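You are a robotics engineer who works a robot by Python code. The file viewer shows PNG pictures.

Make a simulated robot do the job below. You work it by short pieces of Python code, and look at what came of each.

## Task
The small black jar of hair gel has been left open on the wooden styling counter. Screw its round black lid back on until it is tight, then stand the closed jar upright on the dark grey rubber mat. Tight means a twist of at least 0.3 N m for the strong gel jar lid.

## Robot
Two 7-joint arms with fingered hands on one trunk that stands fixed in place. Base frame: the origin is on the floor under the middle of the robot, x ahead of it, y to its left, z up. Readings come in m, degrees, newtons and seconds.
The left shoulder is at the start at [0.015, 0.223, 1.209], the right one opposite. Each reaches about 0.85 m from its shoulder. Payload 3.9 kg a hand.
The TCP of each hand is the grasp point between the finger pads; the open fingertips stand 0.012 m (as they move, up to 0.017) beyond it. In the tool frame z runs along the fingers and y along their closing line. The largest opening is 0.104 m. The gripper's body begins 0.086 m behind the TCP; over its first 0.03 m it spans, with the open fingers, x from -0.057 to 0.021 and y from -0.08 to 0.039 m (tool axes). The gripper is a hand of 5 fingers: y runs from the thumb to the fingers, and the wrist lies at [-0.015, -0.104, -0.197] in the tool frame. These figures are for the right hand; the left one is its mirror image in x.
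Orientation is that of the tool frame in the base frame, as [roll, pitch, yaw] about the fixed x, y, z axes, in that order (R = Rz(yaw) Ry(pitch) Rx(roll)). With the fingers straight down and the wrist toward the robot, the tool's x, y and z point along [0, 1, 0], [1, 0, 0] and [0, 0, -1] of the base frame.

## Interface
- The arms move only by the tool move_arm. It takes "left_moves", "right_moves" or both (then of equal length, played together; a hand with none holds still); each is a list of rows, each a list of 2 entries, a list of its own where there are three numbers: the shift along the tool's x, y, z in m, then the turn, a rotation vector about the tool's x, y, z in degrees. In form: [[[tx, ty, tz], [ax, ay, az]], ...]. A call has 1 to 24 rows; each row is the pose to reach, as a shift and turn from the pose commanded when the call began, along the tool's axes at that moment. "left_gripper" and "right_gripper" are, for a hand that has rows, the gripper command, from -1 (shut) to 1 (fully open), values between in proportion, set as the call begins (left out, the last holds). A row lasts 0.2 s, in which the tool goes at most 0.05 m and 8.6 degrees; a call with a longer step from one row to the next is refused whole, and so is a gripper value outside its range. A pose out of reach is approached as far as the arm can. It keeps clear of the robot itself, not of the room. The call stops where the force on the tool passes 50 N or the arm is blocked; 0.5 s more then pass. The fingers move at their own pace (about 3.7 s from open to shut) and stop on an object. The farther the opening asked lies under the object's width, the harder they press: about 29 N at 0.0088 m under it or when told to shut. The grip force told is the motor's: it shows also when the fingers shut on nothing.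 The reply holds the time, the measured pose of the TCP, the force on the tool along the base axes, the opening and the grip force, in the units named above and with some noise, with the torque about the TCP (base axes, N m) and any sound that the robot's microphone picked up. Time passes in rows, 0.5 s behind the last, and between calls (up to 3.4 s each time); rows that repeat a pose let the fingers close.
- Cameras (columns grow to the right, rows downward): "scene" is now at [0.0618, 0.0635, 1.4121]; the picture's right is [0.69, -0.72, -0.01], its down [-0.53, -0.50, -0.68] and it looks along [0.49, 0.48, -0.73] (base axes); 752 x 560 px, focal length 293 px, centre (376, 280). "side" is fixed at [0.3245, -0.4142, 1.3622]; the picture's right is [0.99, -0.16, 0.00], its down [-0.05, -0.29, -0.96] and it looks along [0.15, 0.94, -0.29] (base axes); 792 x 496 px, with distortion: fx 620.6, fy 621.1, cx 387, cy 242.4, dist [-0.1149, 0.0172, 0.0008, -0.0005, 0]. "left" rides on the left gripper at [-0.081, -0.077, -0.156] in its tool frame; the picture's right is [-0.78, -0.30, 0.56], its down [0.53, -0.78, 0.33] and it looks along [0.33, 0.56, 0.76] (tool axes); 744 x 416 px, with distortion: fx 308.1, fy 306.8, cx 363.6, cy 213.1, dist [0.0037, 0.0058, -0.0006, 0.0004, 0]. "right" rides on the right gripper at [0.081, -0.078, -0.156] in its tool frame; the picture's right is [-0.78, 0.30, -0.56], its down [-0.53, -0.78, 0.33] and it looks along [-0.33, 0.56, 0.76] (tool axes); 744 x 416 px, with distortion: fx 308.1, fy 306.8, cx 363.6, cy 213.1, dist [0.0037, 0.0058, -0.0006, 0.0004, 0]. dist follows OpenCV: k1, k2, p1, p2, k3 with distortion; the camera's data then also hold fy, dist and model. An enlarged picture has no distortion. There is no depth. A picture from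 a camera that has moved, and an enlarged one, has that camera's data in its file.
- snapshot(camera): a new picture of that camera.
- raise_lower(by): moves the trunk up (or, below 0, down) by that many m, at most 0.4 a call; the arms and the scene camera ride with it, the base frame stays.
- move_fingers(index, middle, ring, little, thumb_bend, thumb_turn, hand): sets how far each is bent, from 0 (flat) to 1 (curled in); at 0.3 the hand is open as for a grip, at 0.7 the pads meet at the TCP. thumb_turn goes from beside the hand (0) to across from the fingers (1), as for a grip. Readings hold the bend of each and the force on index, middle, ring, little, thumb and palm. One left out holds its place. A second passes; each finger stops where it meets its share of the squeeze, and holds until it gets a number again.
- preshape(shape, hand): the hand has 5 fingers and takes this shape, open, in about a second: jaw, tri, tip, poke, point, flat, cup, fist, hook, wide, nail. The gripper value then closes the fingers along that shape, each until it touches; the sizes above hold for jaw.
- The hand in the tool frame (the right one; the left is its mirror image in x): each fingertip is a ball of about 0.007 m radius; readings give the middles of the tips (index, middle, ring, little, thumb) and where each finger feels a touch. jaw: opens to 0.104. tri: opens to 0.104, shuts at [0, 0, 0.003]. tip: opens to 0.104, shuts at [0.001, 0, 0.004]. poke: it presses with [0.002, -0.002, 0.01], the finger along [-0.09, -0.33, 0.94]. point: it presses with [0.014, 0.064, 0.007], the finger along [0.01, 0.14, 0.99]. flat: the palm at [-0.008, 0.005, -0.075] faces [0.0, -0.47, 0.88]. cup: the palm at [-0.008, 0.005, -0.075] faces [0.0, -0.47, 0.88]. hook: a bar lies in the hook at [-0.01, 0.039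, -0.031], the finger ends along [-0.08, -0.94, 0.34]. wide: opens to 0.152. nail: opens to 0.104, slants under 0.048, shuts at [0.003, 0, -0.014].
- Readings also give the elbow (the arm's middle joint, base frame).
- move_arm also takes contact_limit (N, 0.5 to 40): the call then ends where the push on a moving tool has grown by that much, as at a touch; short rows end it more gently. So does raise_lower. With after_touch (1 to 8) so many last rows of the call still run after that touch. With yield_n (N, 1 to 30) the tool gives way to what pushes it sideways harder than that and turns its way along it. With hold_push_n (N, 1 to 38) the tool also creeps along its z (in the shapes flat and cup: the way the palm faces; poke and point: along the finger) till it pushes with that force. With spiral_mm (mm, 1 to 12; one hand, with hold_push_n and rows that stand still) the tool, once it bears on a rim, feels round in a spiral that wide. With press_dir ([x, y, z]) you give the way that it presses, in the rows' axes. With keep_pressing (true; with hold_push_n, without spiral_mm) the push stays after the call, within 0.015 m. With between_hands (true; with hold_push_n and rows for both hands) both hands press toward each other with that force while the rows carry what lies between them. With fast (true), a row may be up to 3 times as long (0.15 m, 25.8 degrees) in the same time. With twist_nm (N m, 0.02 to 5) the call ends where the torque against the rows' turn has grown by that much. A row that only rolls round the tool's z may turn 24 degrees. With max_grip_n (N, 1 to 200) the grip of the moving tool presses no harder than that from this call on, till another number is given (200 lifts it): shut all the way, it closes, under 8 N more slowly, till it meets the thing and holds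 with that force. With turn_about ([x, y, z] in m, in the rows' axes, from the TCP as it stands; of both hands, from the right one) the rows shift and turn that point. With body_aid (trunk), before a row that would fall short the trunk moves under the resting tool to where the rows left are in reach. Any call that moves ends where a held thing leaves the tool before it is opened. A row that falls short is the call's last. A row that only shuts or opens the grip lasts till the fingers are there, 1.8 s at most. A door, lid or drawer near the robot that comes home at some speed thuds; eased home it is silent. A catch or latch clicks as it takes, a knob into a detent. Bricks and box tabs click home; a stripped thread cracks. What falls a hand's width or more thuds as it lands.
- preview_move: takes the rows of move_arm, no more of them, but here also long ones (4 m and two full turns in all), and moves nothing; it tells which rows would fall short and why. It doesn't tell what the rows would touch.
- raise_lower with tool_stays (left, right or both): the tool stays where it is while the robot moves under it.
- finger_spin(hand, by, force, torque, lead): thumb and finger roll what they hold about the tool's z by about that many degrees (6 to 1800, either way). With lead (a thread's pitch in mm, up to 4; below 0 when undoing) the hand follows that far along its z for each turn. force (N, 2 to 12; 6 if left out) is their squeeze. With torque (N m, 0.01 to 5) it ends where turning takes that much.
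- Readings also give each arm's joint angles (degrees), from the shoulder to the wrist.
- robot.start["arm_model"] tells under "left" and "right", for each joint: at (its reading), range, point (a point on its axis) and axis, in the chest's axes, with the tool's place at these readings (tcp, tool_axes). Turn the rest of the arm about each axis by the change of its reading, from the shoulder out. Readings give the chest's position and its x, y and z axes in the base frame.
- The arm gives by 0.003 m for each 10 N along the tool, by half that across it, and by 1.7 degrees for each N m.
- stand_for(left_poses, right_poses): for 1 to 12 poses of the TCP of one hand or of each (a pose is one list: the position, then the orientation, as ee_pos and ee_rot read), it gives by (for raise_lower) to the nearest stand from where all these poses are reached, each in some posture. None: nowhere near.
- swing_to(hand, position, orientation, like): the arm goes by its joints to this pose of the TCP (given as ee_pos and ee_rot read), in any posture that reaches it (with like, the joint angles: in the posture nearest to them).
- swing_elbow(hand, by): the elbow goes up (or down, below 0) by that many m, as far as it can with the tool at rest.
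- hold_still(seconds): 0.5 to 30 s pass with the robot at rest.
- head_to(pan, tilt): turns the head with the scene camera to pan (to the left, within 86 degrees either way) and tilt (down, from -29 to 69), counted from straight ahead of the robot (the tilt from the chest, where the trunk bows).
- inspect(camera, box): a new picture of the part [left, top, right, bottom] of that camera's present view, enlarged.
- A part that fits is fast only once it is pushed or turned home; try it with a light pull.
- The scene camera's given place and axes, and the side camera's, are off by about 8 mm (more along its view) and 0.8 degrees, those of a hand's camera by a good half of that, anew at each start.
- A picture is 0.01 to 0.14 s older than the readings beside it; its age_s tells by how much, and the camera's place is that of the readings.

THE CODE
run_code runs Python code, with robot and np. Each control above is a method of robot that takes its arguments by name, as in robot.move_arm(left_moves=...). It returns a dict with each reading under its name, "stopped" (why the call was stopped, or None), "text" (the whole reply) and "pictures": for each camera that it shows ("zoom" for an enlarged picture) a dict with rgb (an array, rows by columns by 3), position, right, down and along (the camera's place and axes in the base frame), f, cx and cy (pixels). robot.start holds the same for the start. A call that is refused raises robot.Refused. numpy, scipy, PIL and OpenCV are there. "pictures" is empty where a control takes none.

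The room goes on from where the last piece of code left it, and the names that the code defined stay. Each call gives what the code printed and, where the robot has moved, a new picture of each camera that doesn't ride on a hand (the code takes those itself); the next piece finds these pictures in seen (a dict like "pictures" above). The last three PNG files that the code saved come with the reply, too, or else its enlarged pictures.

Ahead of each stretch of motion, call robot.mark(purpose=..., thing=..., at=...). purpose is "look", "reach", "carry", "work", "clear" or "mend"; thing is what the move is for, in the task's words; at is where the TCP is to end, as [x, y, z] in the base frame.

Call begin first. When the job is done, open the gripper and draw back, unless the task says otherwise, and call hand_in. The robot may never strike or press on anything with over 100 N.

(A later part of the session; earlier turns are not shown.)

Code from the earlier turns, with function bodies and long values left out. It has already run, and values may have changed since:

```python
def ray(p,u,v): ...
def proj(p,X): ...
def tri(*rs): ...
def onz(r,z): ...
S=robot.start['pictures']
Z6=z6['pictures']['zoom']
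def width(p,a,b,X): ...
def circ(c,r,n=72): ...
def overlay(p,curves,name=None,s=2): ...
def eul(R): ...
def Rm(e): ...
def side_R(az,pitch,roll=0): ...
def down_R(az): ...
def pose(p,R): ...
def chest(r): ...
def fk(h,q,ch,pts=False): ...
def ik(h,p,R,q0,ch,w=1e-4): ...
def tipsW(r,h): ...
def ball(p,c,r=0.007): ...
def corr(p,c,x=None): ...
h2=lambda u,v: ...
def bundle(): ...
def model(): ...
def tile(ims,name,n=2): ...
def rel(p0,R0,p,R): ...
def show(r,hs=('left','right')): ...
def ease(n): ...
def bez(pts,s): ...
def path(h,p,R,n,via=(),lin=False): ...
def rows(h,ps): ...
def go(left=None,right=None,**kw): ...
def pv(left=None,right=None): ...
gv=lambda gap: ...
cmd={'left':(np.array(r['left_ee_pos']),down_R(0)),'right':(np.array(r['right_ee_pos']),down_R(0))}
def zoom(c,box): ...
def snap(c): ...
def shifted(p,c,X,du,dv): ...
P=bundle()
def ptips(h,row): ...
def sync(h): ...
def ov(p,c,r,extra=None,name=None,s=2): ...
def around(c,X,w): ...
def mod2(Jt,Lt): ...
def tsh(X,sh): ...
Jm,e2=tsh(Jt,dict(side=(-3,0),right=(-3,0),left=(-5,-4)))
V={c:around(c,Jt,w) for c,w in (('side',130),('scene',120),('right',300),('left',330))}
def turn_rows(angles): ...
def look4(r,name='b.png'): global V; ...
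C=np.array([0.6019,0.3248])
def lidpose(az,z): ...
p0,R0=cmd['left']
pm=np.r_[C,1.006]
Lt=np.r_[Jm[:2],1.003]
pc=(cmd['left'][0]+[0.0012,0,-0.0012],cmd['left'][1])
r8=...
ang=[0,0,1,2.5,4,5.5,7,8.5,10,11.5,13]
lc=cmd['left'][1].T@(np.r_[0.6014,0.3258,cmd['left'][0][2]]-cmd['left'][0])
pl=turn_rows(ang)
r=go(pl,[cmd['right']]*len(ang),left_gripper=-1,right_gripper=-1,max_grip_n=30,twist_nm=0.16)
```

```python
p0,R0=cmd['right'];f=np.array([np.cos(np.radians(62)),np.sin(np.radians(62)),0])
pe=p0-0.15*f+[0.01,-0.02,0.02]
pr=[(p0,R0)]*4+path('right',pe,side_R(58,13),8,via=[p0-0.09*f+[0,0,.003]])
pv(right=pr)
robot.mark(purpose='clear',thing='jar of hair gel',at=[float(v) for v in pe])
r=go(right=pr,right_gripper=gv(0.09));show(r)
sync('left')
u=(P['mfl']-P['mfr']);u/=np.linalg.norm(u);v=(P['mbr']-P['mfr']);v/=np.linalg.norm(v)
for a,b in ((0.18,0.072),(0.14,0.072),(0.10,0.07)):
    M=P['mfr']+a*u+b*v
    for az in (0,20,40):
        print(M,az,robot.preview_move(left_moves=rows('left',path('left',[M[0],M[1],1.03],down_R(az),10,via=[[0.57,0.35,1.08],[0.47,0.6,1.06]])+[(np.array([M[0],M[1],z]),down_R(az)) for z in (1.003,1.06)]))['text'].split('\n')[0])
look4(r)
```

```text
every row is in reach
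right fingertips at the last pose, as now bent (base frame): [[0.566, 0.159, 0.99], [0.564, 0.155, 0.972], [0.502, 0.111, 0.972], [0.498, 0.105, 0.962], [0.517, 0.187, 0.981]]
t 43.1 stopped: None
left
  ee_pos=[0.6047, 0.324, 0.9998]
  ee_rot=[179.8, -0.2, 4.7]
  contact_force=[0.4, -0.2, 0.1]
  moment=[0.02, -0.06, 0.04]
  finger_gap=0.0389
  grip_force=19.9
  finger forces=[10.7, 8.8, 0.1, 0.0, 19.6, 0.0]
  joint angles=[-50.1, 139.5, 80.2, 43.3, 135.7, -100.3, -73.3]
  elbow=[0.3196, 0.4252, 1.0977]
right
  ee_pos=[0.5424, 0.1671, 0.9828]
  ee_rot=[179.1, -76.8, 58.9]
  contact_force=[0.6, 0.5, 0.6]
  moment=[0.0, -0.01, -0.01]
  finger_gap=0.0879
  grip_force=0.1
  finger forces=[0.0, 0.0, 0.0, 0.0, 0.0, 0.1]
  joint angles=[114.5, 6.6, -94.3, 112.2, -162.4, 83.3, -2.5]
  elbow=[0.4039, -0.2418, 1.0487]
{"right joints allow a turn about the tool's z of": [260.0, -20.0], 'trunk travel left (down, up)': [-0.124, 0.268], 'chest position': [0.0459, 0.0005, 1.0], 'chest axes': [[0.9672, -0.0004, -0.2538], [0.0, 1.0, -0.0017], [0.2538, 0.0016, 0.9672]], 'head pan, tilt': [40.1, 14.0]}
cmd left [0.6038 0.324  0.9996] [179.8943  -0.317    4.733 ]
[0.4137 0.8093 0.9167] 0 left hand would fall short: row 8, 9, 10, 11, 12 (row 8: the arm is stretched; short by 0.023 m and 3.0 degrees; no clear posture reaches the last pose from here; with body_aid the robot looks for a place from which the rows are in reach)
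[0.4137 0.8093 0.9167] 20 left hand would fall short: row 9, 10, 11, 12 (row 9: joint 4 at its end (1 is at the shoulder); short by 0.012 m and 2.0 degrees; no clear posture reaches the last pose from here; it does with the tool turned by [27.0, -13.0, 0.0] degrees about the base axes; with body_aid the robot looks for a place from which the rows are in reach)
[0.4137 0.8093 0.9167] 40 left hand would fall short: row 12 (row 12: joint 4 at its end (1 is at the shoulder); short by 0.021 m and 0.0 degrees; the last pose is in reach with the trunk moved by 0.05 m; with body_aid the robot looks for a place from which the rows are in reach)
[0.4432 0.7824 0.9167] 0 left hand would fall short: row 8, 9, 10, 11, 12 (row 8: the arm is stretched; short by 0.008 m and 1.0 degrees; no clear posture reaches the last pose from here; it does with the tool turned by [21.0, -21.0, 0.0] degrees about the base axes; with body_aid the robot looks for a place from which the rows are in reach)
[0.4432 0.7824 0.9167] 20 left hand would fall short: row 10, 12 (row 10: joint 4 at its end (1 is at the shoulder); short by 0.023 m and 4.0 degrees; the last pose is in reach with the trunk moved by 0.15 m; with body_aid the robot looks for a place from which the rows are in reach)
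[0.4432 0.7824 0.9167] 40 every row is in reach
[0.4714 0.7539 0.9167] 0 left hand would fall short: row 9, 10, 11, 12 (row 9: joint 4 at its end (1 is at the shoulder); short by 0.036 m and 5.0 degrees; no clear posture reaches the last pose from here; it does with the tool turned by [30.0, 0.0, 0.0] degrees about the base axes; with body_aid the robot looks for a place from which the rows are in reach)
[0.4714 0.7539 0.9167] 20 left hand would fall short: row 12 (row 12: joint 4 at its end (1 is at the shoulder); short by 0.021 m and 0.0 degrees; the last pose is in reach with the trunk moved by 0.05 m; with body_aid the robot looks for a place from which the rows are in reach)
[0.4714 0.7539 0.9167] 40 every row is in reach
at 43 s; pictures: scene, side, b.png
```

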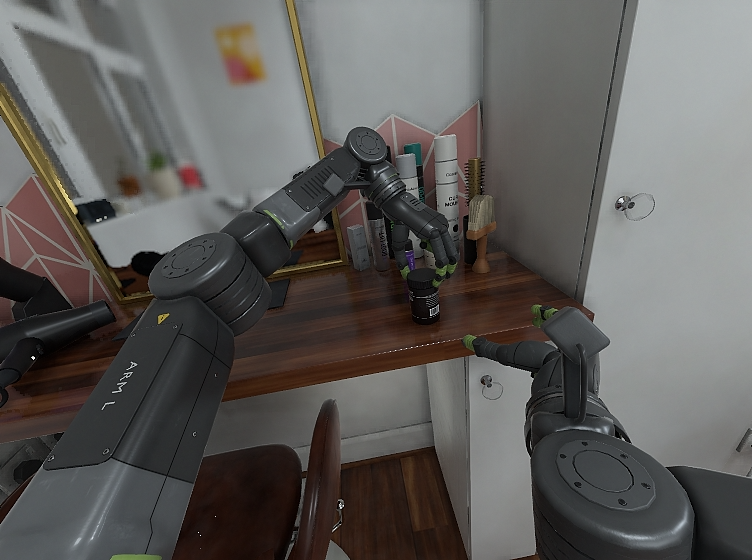

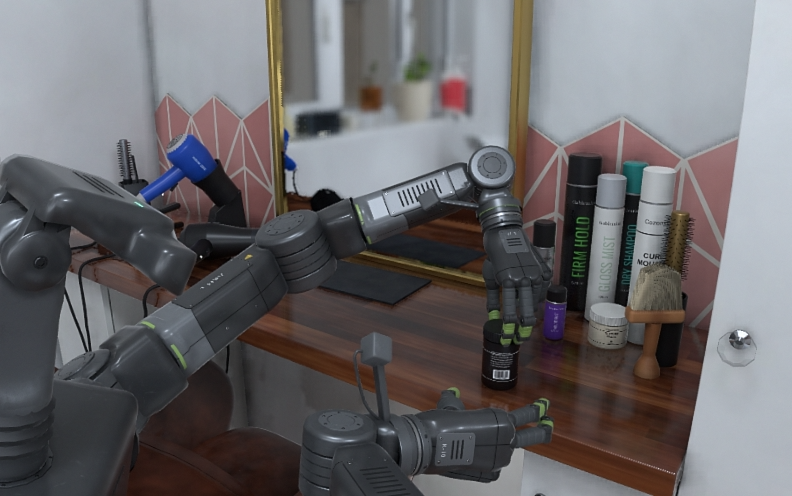

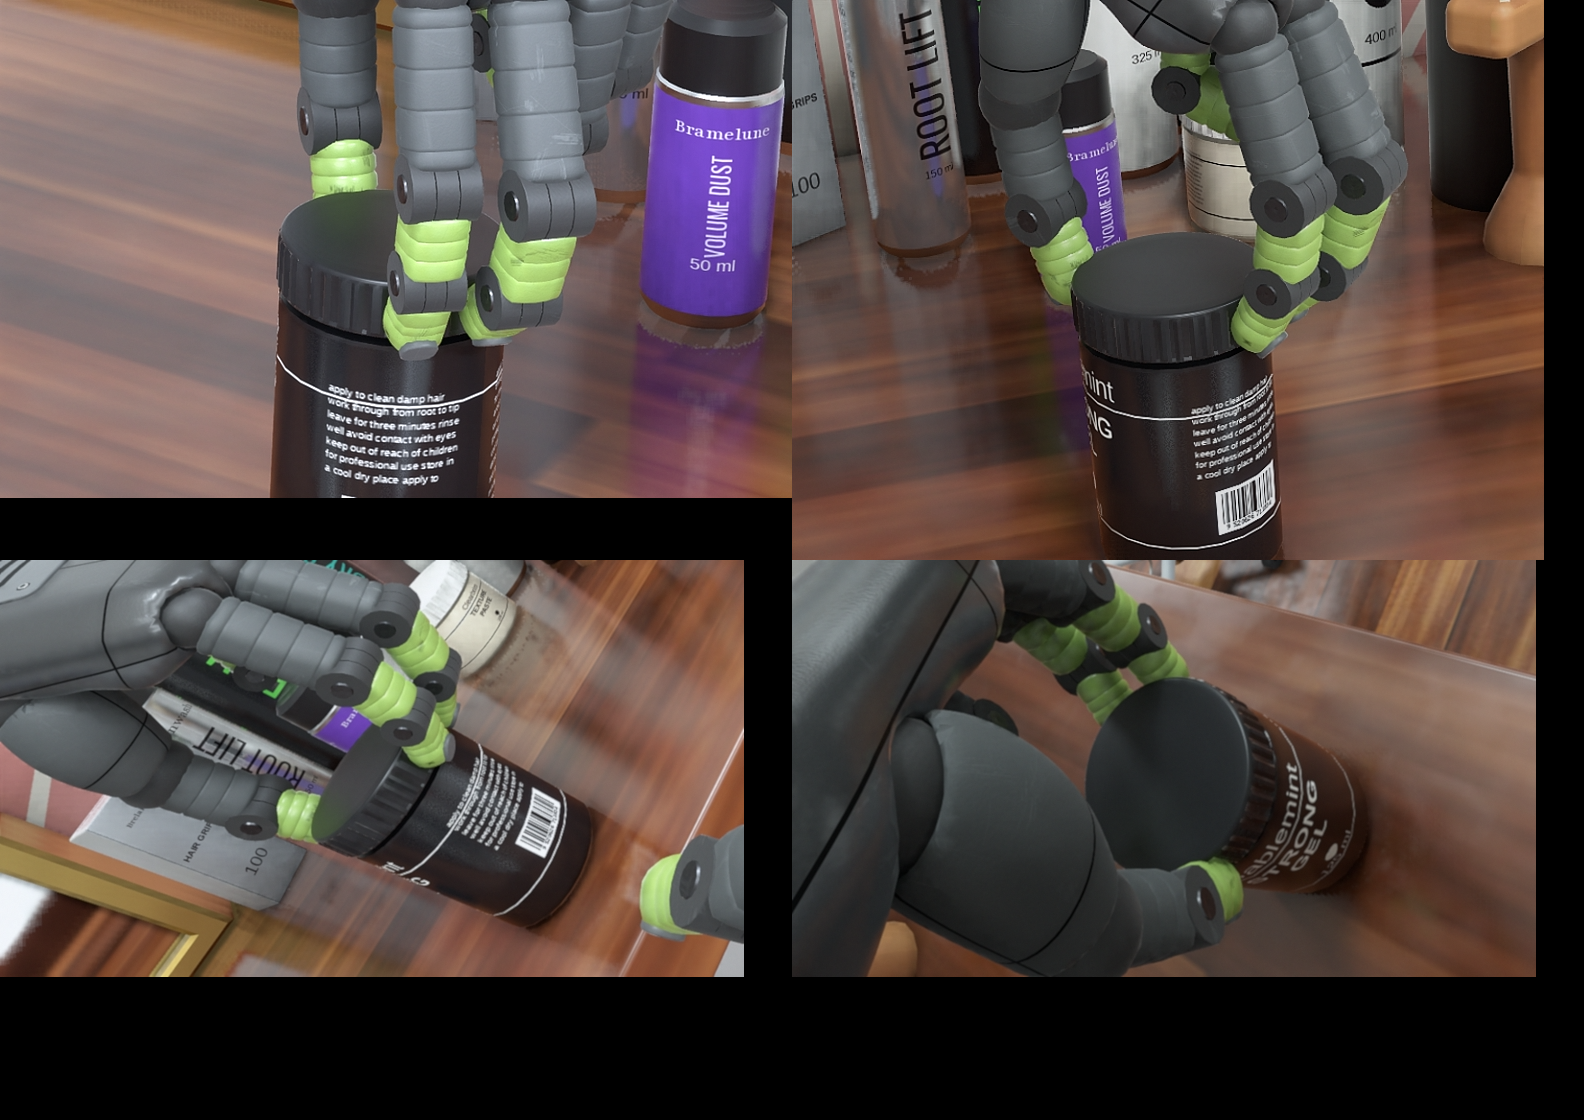

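```python
M=P['mfr']+0.115*u+0.072*v
pl=path('left',[M[0],M[1],1.015],down_R(48),22,via=[[0.595,0.33,1.055],[0.47,0.70,1.05]])
t=robot.preview_move(left_moves=rows('left',pl))['text'];print(t)
for p,R in pl[:4]+pl[-6:]: print(p)
if 'every row' in t:
    robot.mark(purpose='carry',thing='closed jar of hair gel',at=[float(M[0]),float(M[1]),1.004])
    r=go(pl);show(r,['left']);print(r['left_touch'])
    Jt=np.array([M[0],M[1],0.975])
    V={c:around(c,Jt,w) for c,w in (('side',170),('scene',130),('right',300),('left',400))}
    tile([V[c]['rgb'] for c in V],'b.png')
```

```text
every row is in reach
left fingertips at the last pose, as now bent (base frame): [[0.487, 0.779, 1.011], [0.472, 0.791, 1.011], [0.44, 0.779, 1.081], [0.431, 0.787, 1.086], [0.44, 0.74, 1.012]]
[0.6031 0.3249 1.0031]
[0.6016 0.3276 1.0075]
[0.5992 0.333  1.0124]
[0.5955 0.342  1.0176]
[0.4749 0.7091 1.0301]
[0.4698 0.728  1.0267]
[0.4662 0.7426 1.0233]
[0.4638 0.7534 1.0201]
[0.4624 0.7608 1.0172]
[0.4617 0.7655 1.015 ]
t 48.3 stopped: None
left
  ee_pos=[0.4598, 0.7661, 1.0144]
  ee_rot=[179.9, 0.1, 138.1]
  contact_force=[-0.2, -0.4, -1.1]
  moment=[-0.02, -0.03, -0.01]
  finger_gap=0.0376
  grip_force=28.6
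  finger forces=[14.6, 13.2, 0.0, 0.0, 26.6, 0.1]
  joint angles=[-19.8, 109.2, 56.8, 43.3, 77.2, -79.4, 13.4]
  elbow=[0.1616, 0.5258, 1.0848]
{"left joints allow a turn about the tool's z of": [30.0, -60.0], 'trunk travel left (down, up)': [-0.124, 0.268], 'chest position': [0.0455, 0.0038, 0.9997], 'chest axes': [[0.9671, -0.0008, -0.2544], [0.0, 1.0, -0.0032], [0.2544, 0.0031, 0.9671]], 'head pan, tilt': [40.1, 14.0]}
[[-0.0075, 0.0223, 0.0029], [0.0081, 0.0218, 0.0042], None, None, [-0.0011, -0.0281, 0.0032]]
at 48 s; pictures: scene, side, b.png
```

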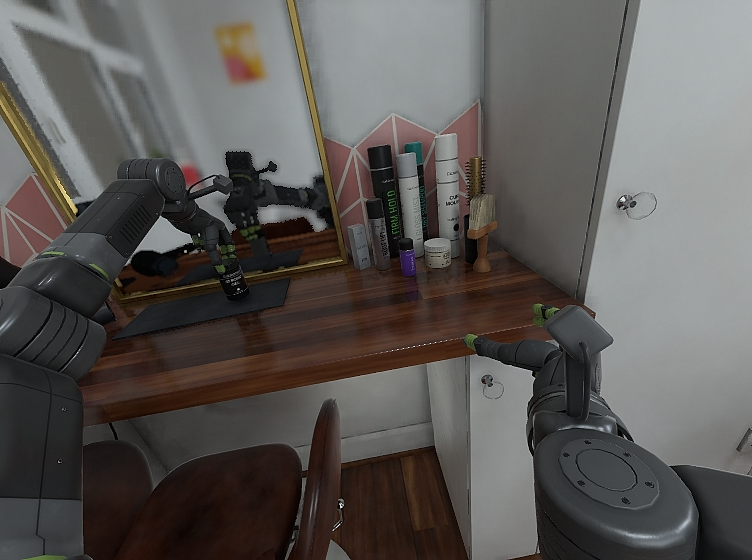

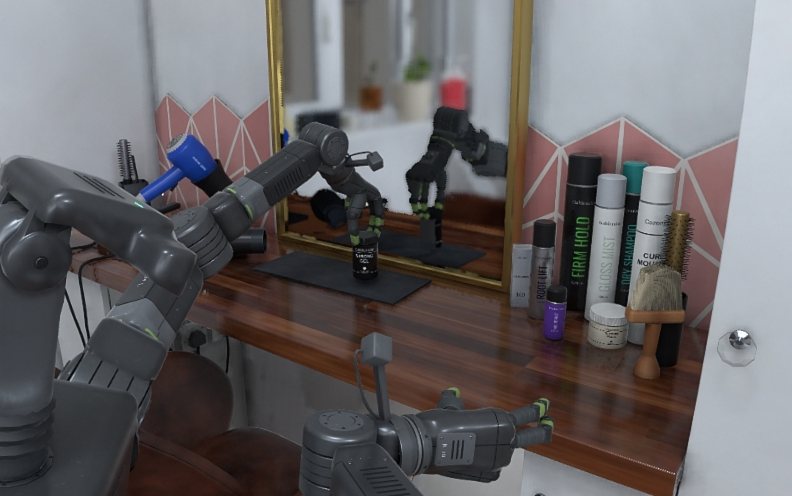

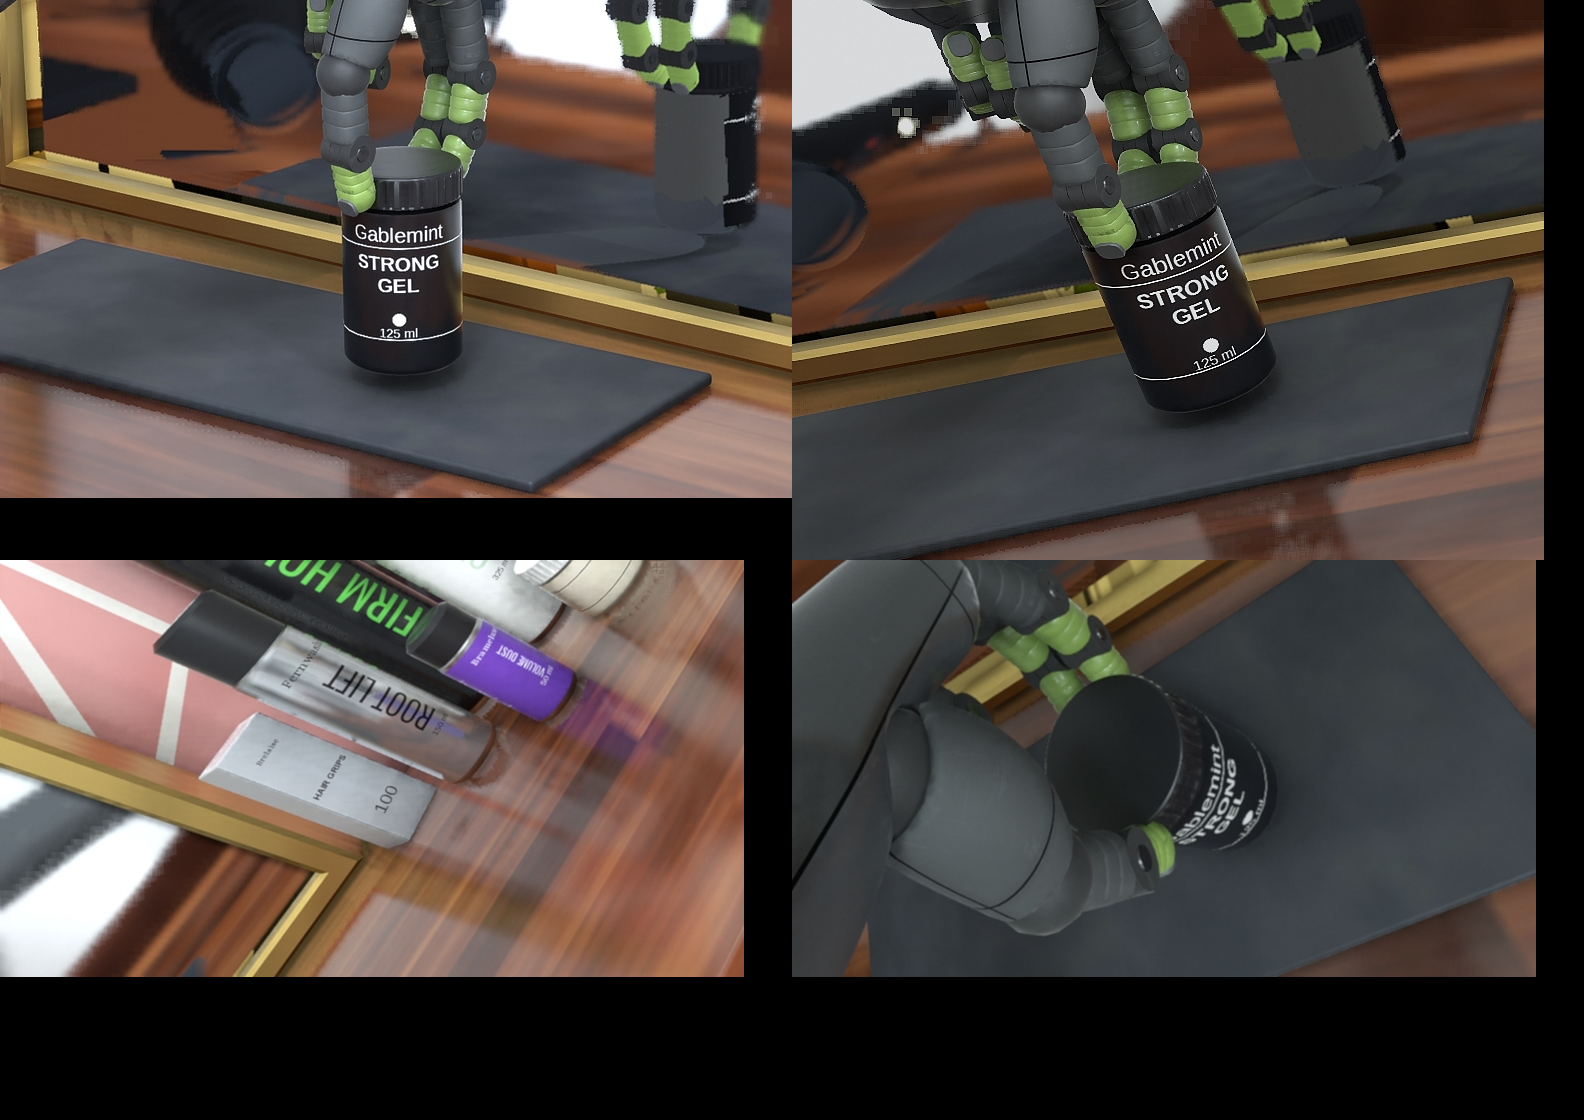

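```python
robot.mark(purpose='carry',thing='closed jar of hair gel',at=[float(M[0]),float(M[1]),1.004])
pl=[(np.array([M[0],M[1],z]),down_R(48)) for z in (1.012,1.009,1.007,1.0055,1.004,1.003,1.002,1.001,1.000)]
r=go(pl,contact_limit=4);show(r,['left']);sync('left')
V={c:around(c,Jt,w) for c,w in (('side',130),('scene',125))}
tile([V[c]['rgb'] for c in V],'b.png')
```

```text
t 50.5 stopped: stopped in row 8 (left hand): the force on the tool changed by as much as was asked; the commanded pose now lies on the row's line, as far along as the tool got
left
  ee_pos=[0.4617, 0.7658, 1.0064]
  ee_rot=[179.9, 0.1, 138.1]
  contact_force=[-0.9, -0.3, -0.8]
  moment=[0.04, 0.0, 0.0]
  finger_gap=0.0376
  grip_force=28.7
  finger forces=[14.5, 13.4, 0.0, 0.1, 26.6, 0.1]
  joint angles=[-19.8, 107.9, 56.3, 45.3, 76.8, -78.8, 14.5]
  elbow=[0.1565, 0.5302, 1.0778]
{"left joints allow a turn about the tool's z of": [30.0, -60.0], 'trunk travel left (down, up)': [-0.123, 0.268], 'chest position': [0.0453, 0.0035, 0.9996], 'chest axes': [[0.9671, -0.0008, -0.2542], [0.0, 1.0, -0.0029], [0.2542, 0.0028, 0.9671]], 'head pan, tilt': [40.1, 14.0], 'stopped in row 8 (left hand)': "the force on the tool changed by as much as was asked; the commanded pose now lies on the row's line, as far along as the tool got"}
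cmd left [0.4618 0.7657 1.005 ] [-180.        0.      137.9992]
at 50 s; pictures: scene, side, b.png
```

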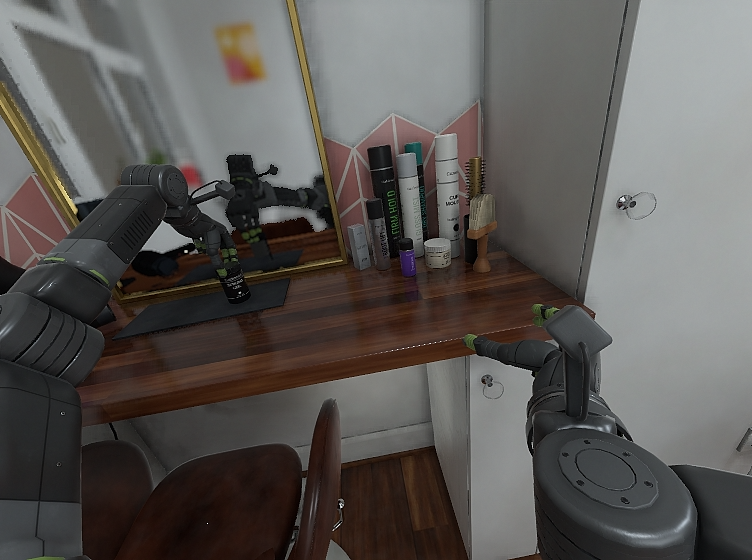

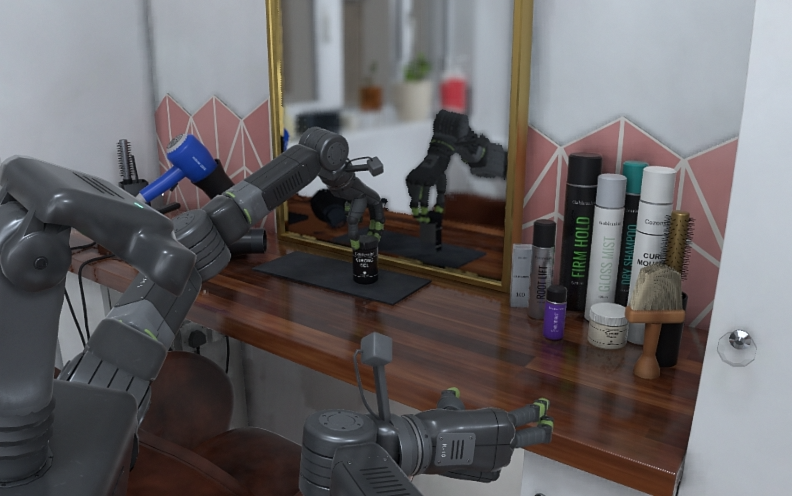

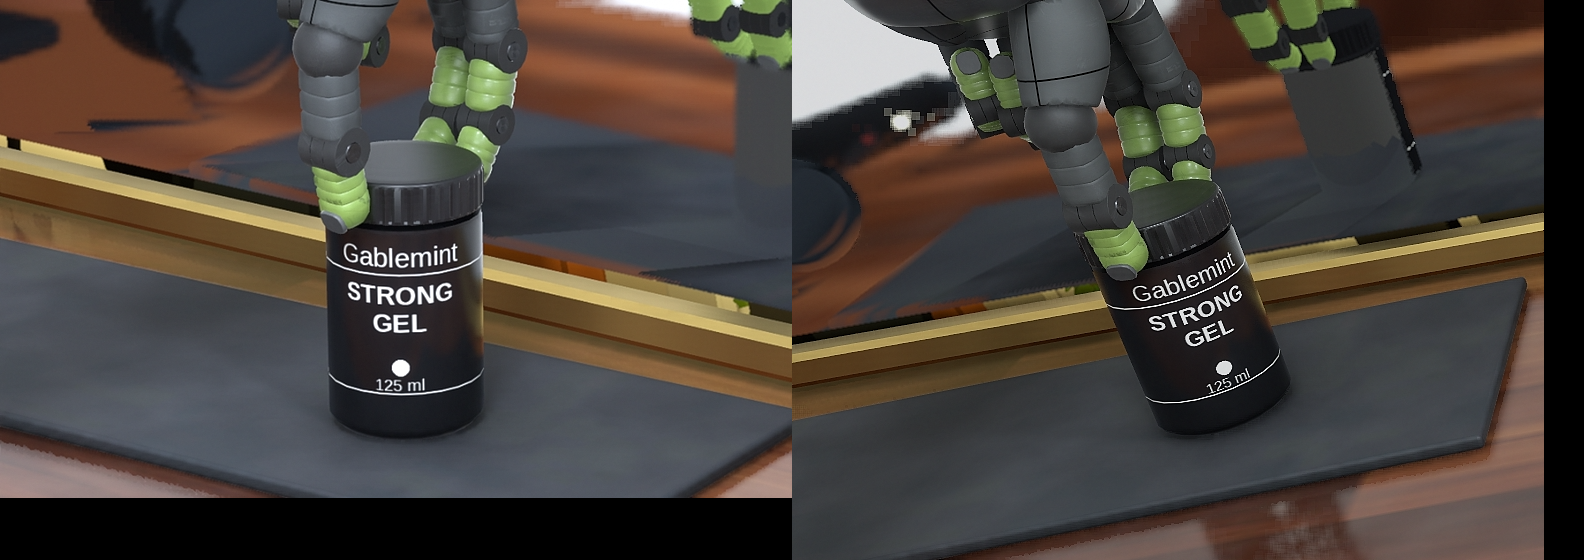

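```python
p0,R0=cmd['left'];pe=np.array([0.37,0.62,1.09])
pl=[(p0-[0,0,.001],R0)]*5+path('left',pe,down_R(35),9,via=[p0+[0,0,.055],p0+[-.01,-.015,.08]])
t=robot.preview_move(left_moves=rows('left',pl))['text'];print(t)
for p,R in pl[5:]: print(p-p0)
if 'every row' in t:
    robot.mark(purpose='clear',thing='closed jar of hair gel',at=[float(v) for v in pe])
    r=go(pl,left_gripper=1);show(r)
    V={c:around(c,Jt,w) for c,w in (('side',130),('scene',125),('left',250))}
    tile([V[c]['rgb'] for c in V]+[zoom('side',[480,140,792,496])['rgb']],'b.png')
    tile([S['side']['rgb'],snap('side')['rgb'],Z6['rgb']],'c.png')
```

```text
every row is in reach
left fingertips at the last pose, as now bent (base frame): [[0.397, 0.628, 1.086], [0.386, 0.642, 1.086], [0.352, 0.638, 1.156], [0.344, 0.647, 1.161], [0.343, 0.601, 1.087]]
[-0.0001 -0.0002  0.0104]
[-0.0011 -0.0017  0.0248]
[-0.004  -0.0062  0.0404]
[-0.0103 -0.0161  0.0549]
[-0.0214 -0.0336  0.0668]
[-0.0374 -0.0589  0.0754]
[-0.057  -0.0901  0.0809]
[-0.0767 -0.1216  0.0838]
[-0.0918 -0.1457  0.085 ]
t 53.8 stopped: None
left
  ee_pos=[0.3712, 0.619, 1.0913]
  ee_rot=[179.9, 0.1, 124.9]
  contact_force=[0.0, -0.2, 0.1]
  moment=[0.02, -0.01, 0.01]
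  finger_gap=0.0963
  grip_force=0.0
  finger forces=[0.1, 0.1, 0.0, 0.0, 0.0, 0.0]
  joint angles=[8.6, 96.7, 60.0, 83.8, 71.4, -110.6, 20.7]
  elbow=[0.0981, 0.5464, 1.0433]
right
  ee_pos=[0.5432, 0.1684, 0.9826]
  ee_rot=[179.1, -76.8, 59.0]
  contact_force=[0.3, -0.2, 0.0]
  moment=[0.01, 0.01, 0.02]
  finger_gap=0.0879
  grip_force=0.0
  finger forces=[0.0, 0.1, 0.1, 0.0, 0.1, 0.1]
  joint angles=[114.5, 6.7, -94.3, 112.0, -162.3, 83.0, -2.6]
  elbow=[0.4059, -0.2403, 1.0475]
{"left joints allow a turn about the tool's z of": [80.0, -110.0], 'trunk travel left (down, up)': [-0.123, 0.268], 'chest position': [0.0458, 0.0022, 1.0001], 'chest axes': [[0.9673, -0.0007, -0.2538], [0.0, 1.0, -0.0027], [0.2538, 0.0026, 0.9673]], 'head pan, tilt': [40.1, 14.0]}
at 57 s; pictures: scene, side, b.png, c.png
```

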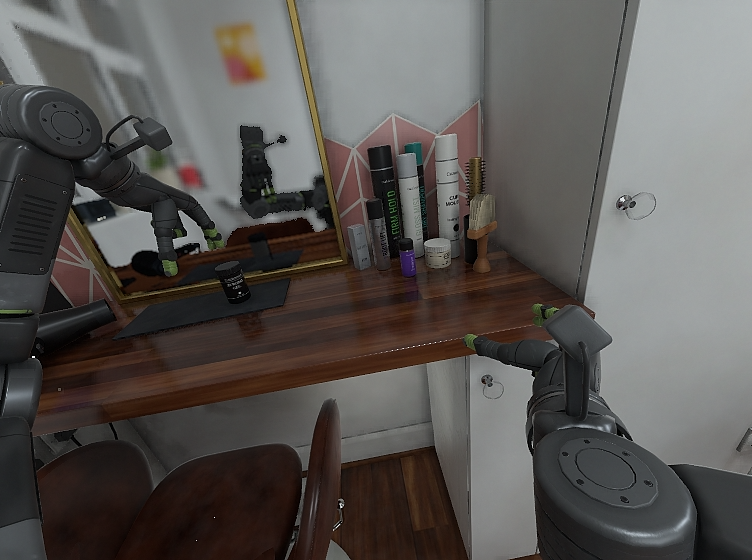

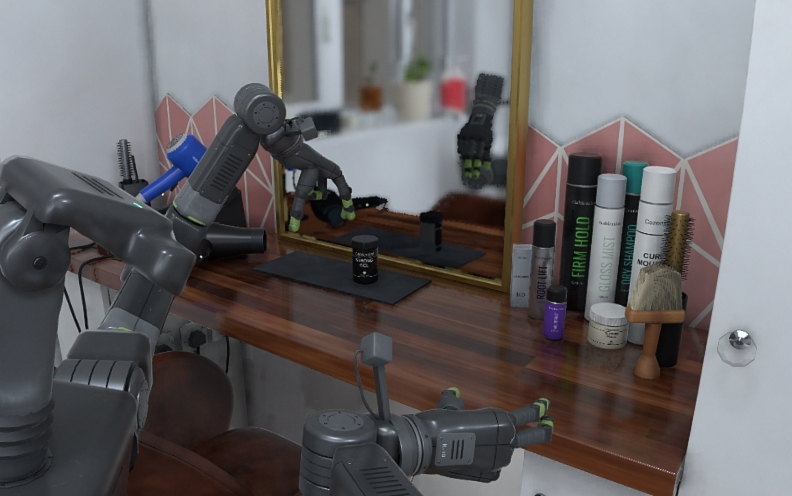

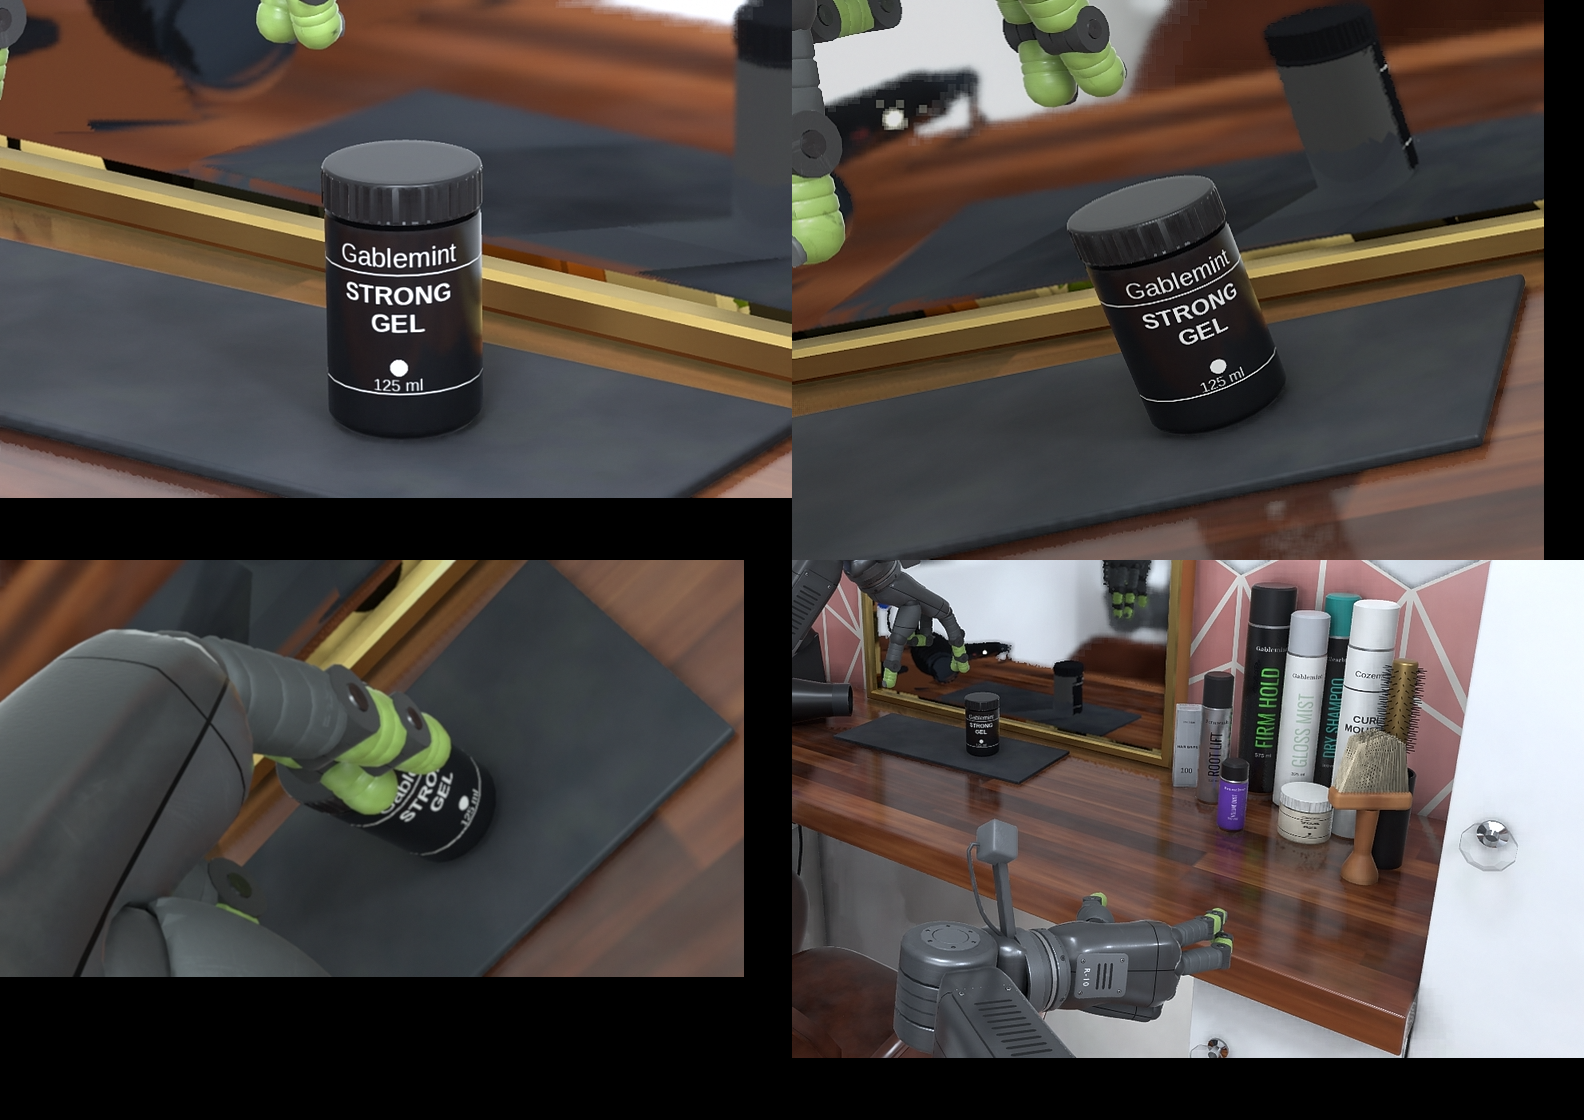

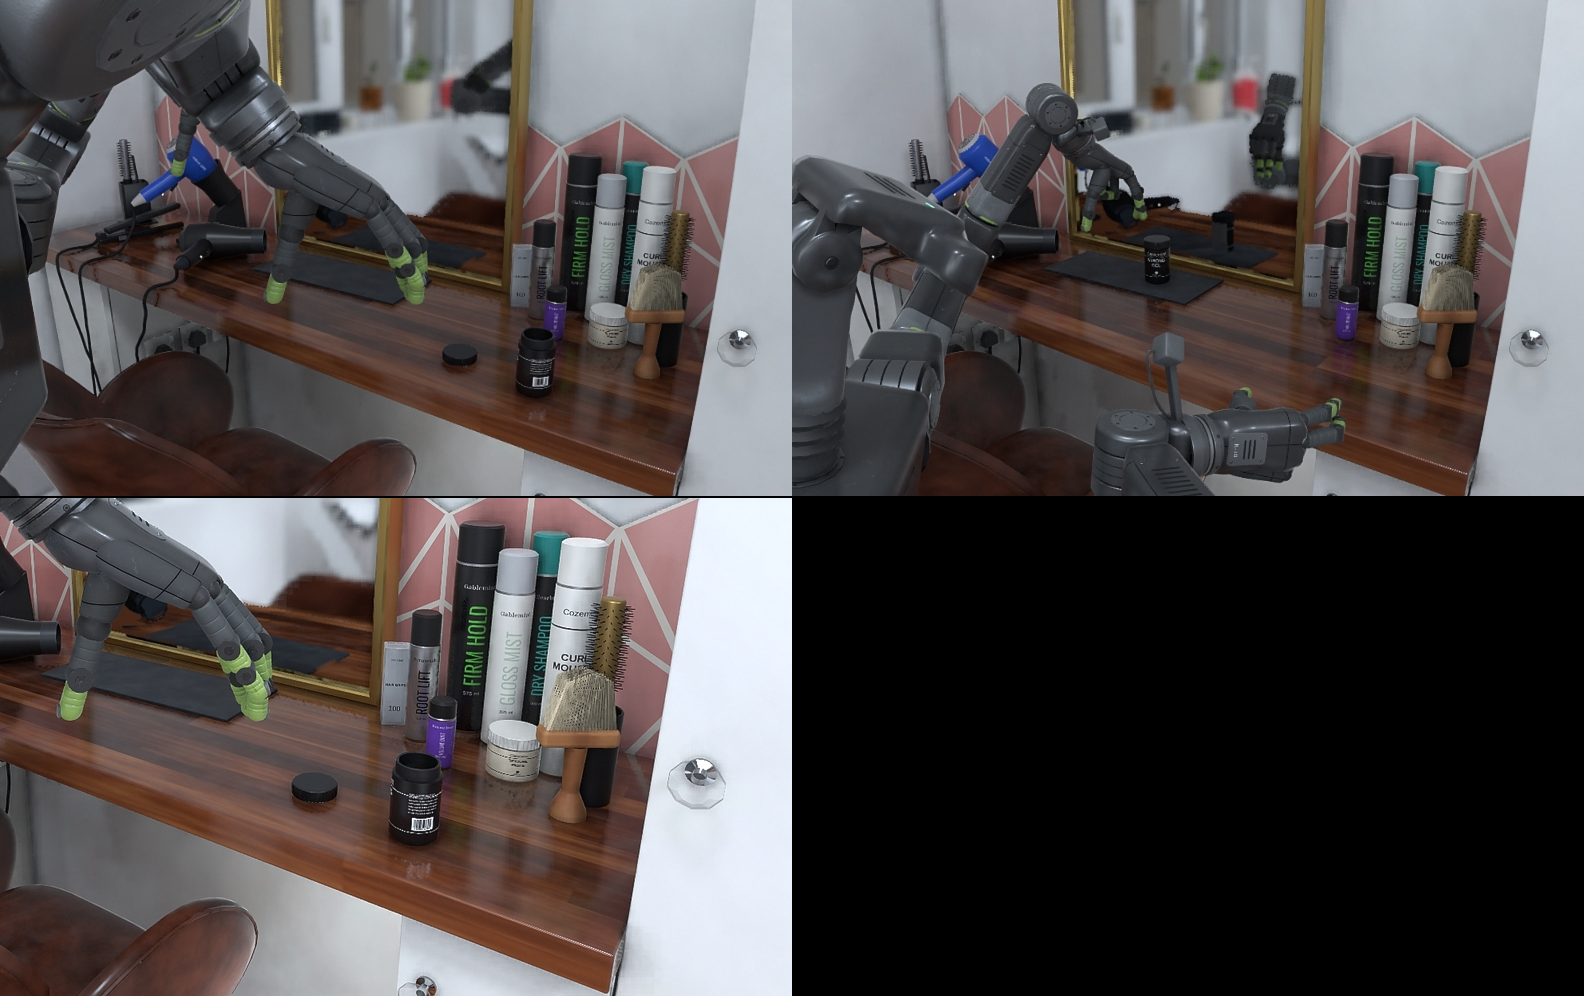

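Request:
hand_in()

```text
Handed in.
```

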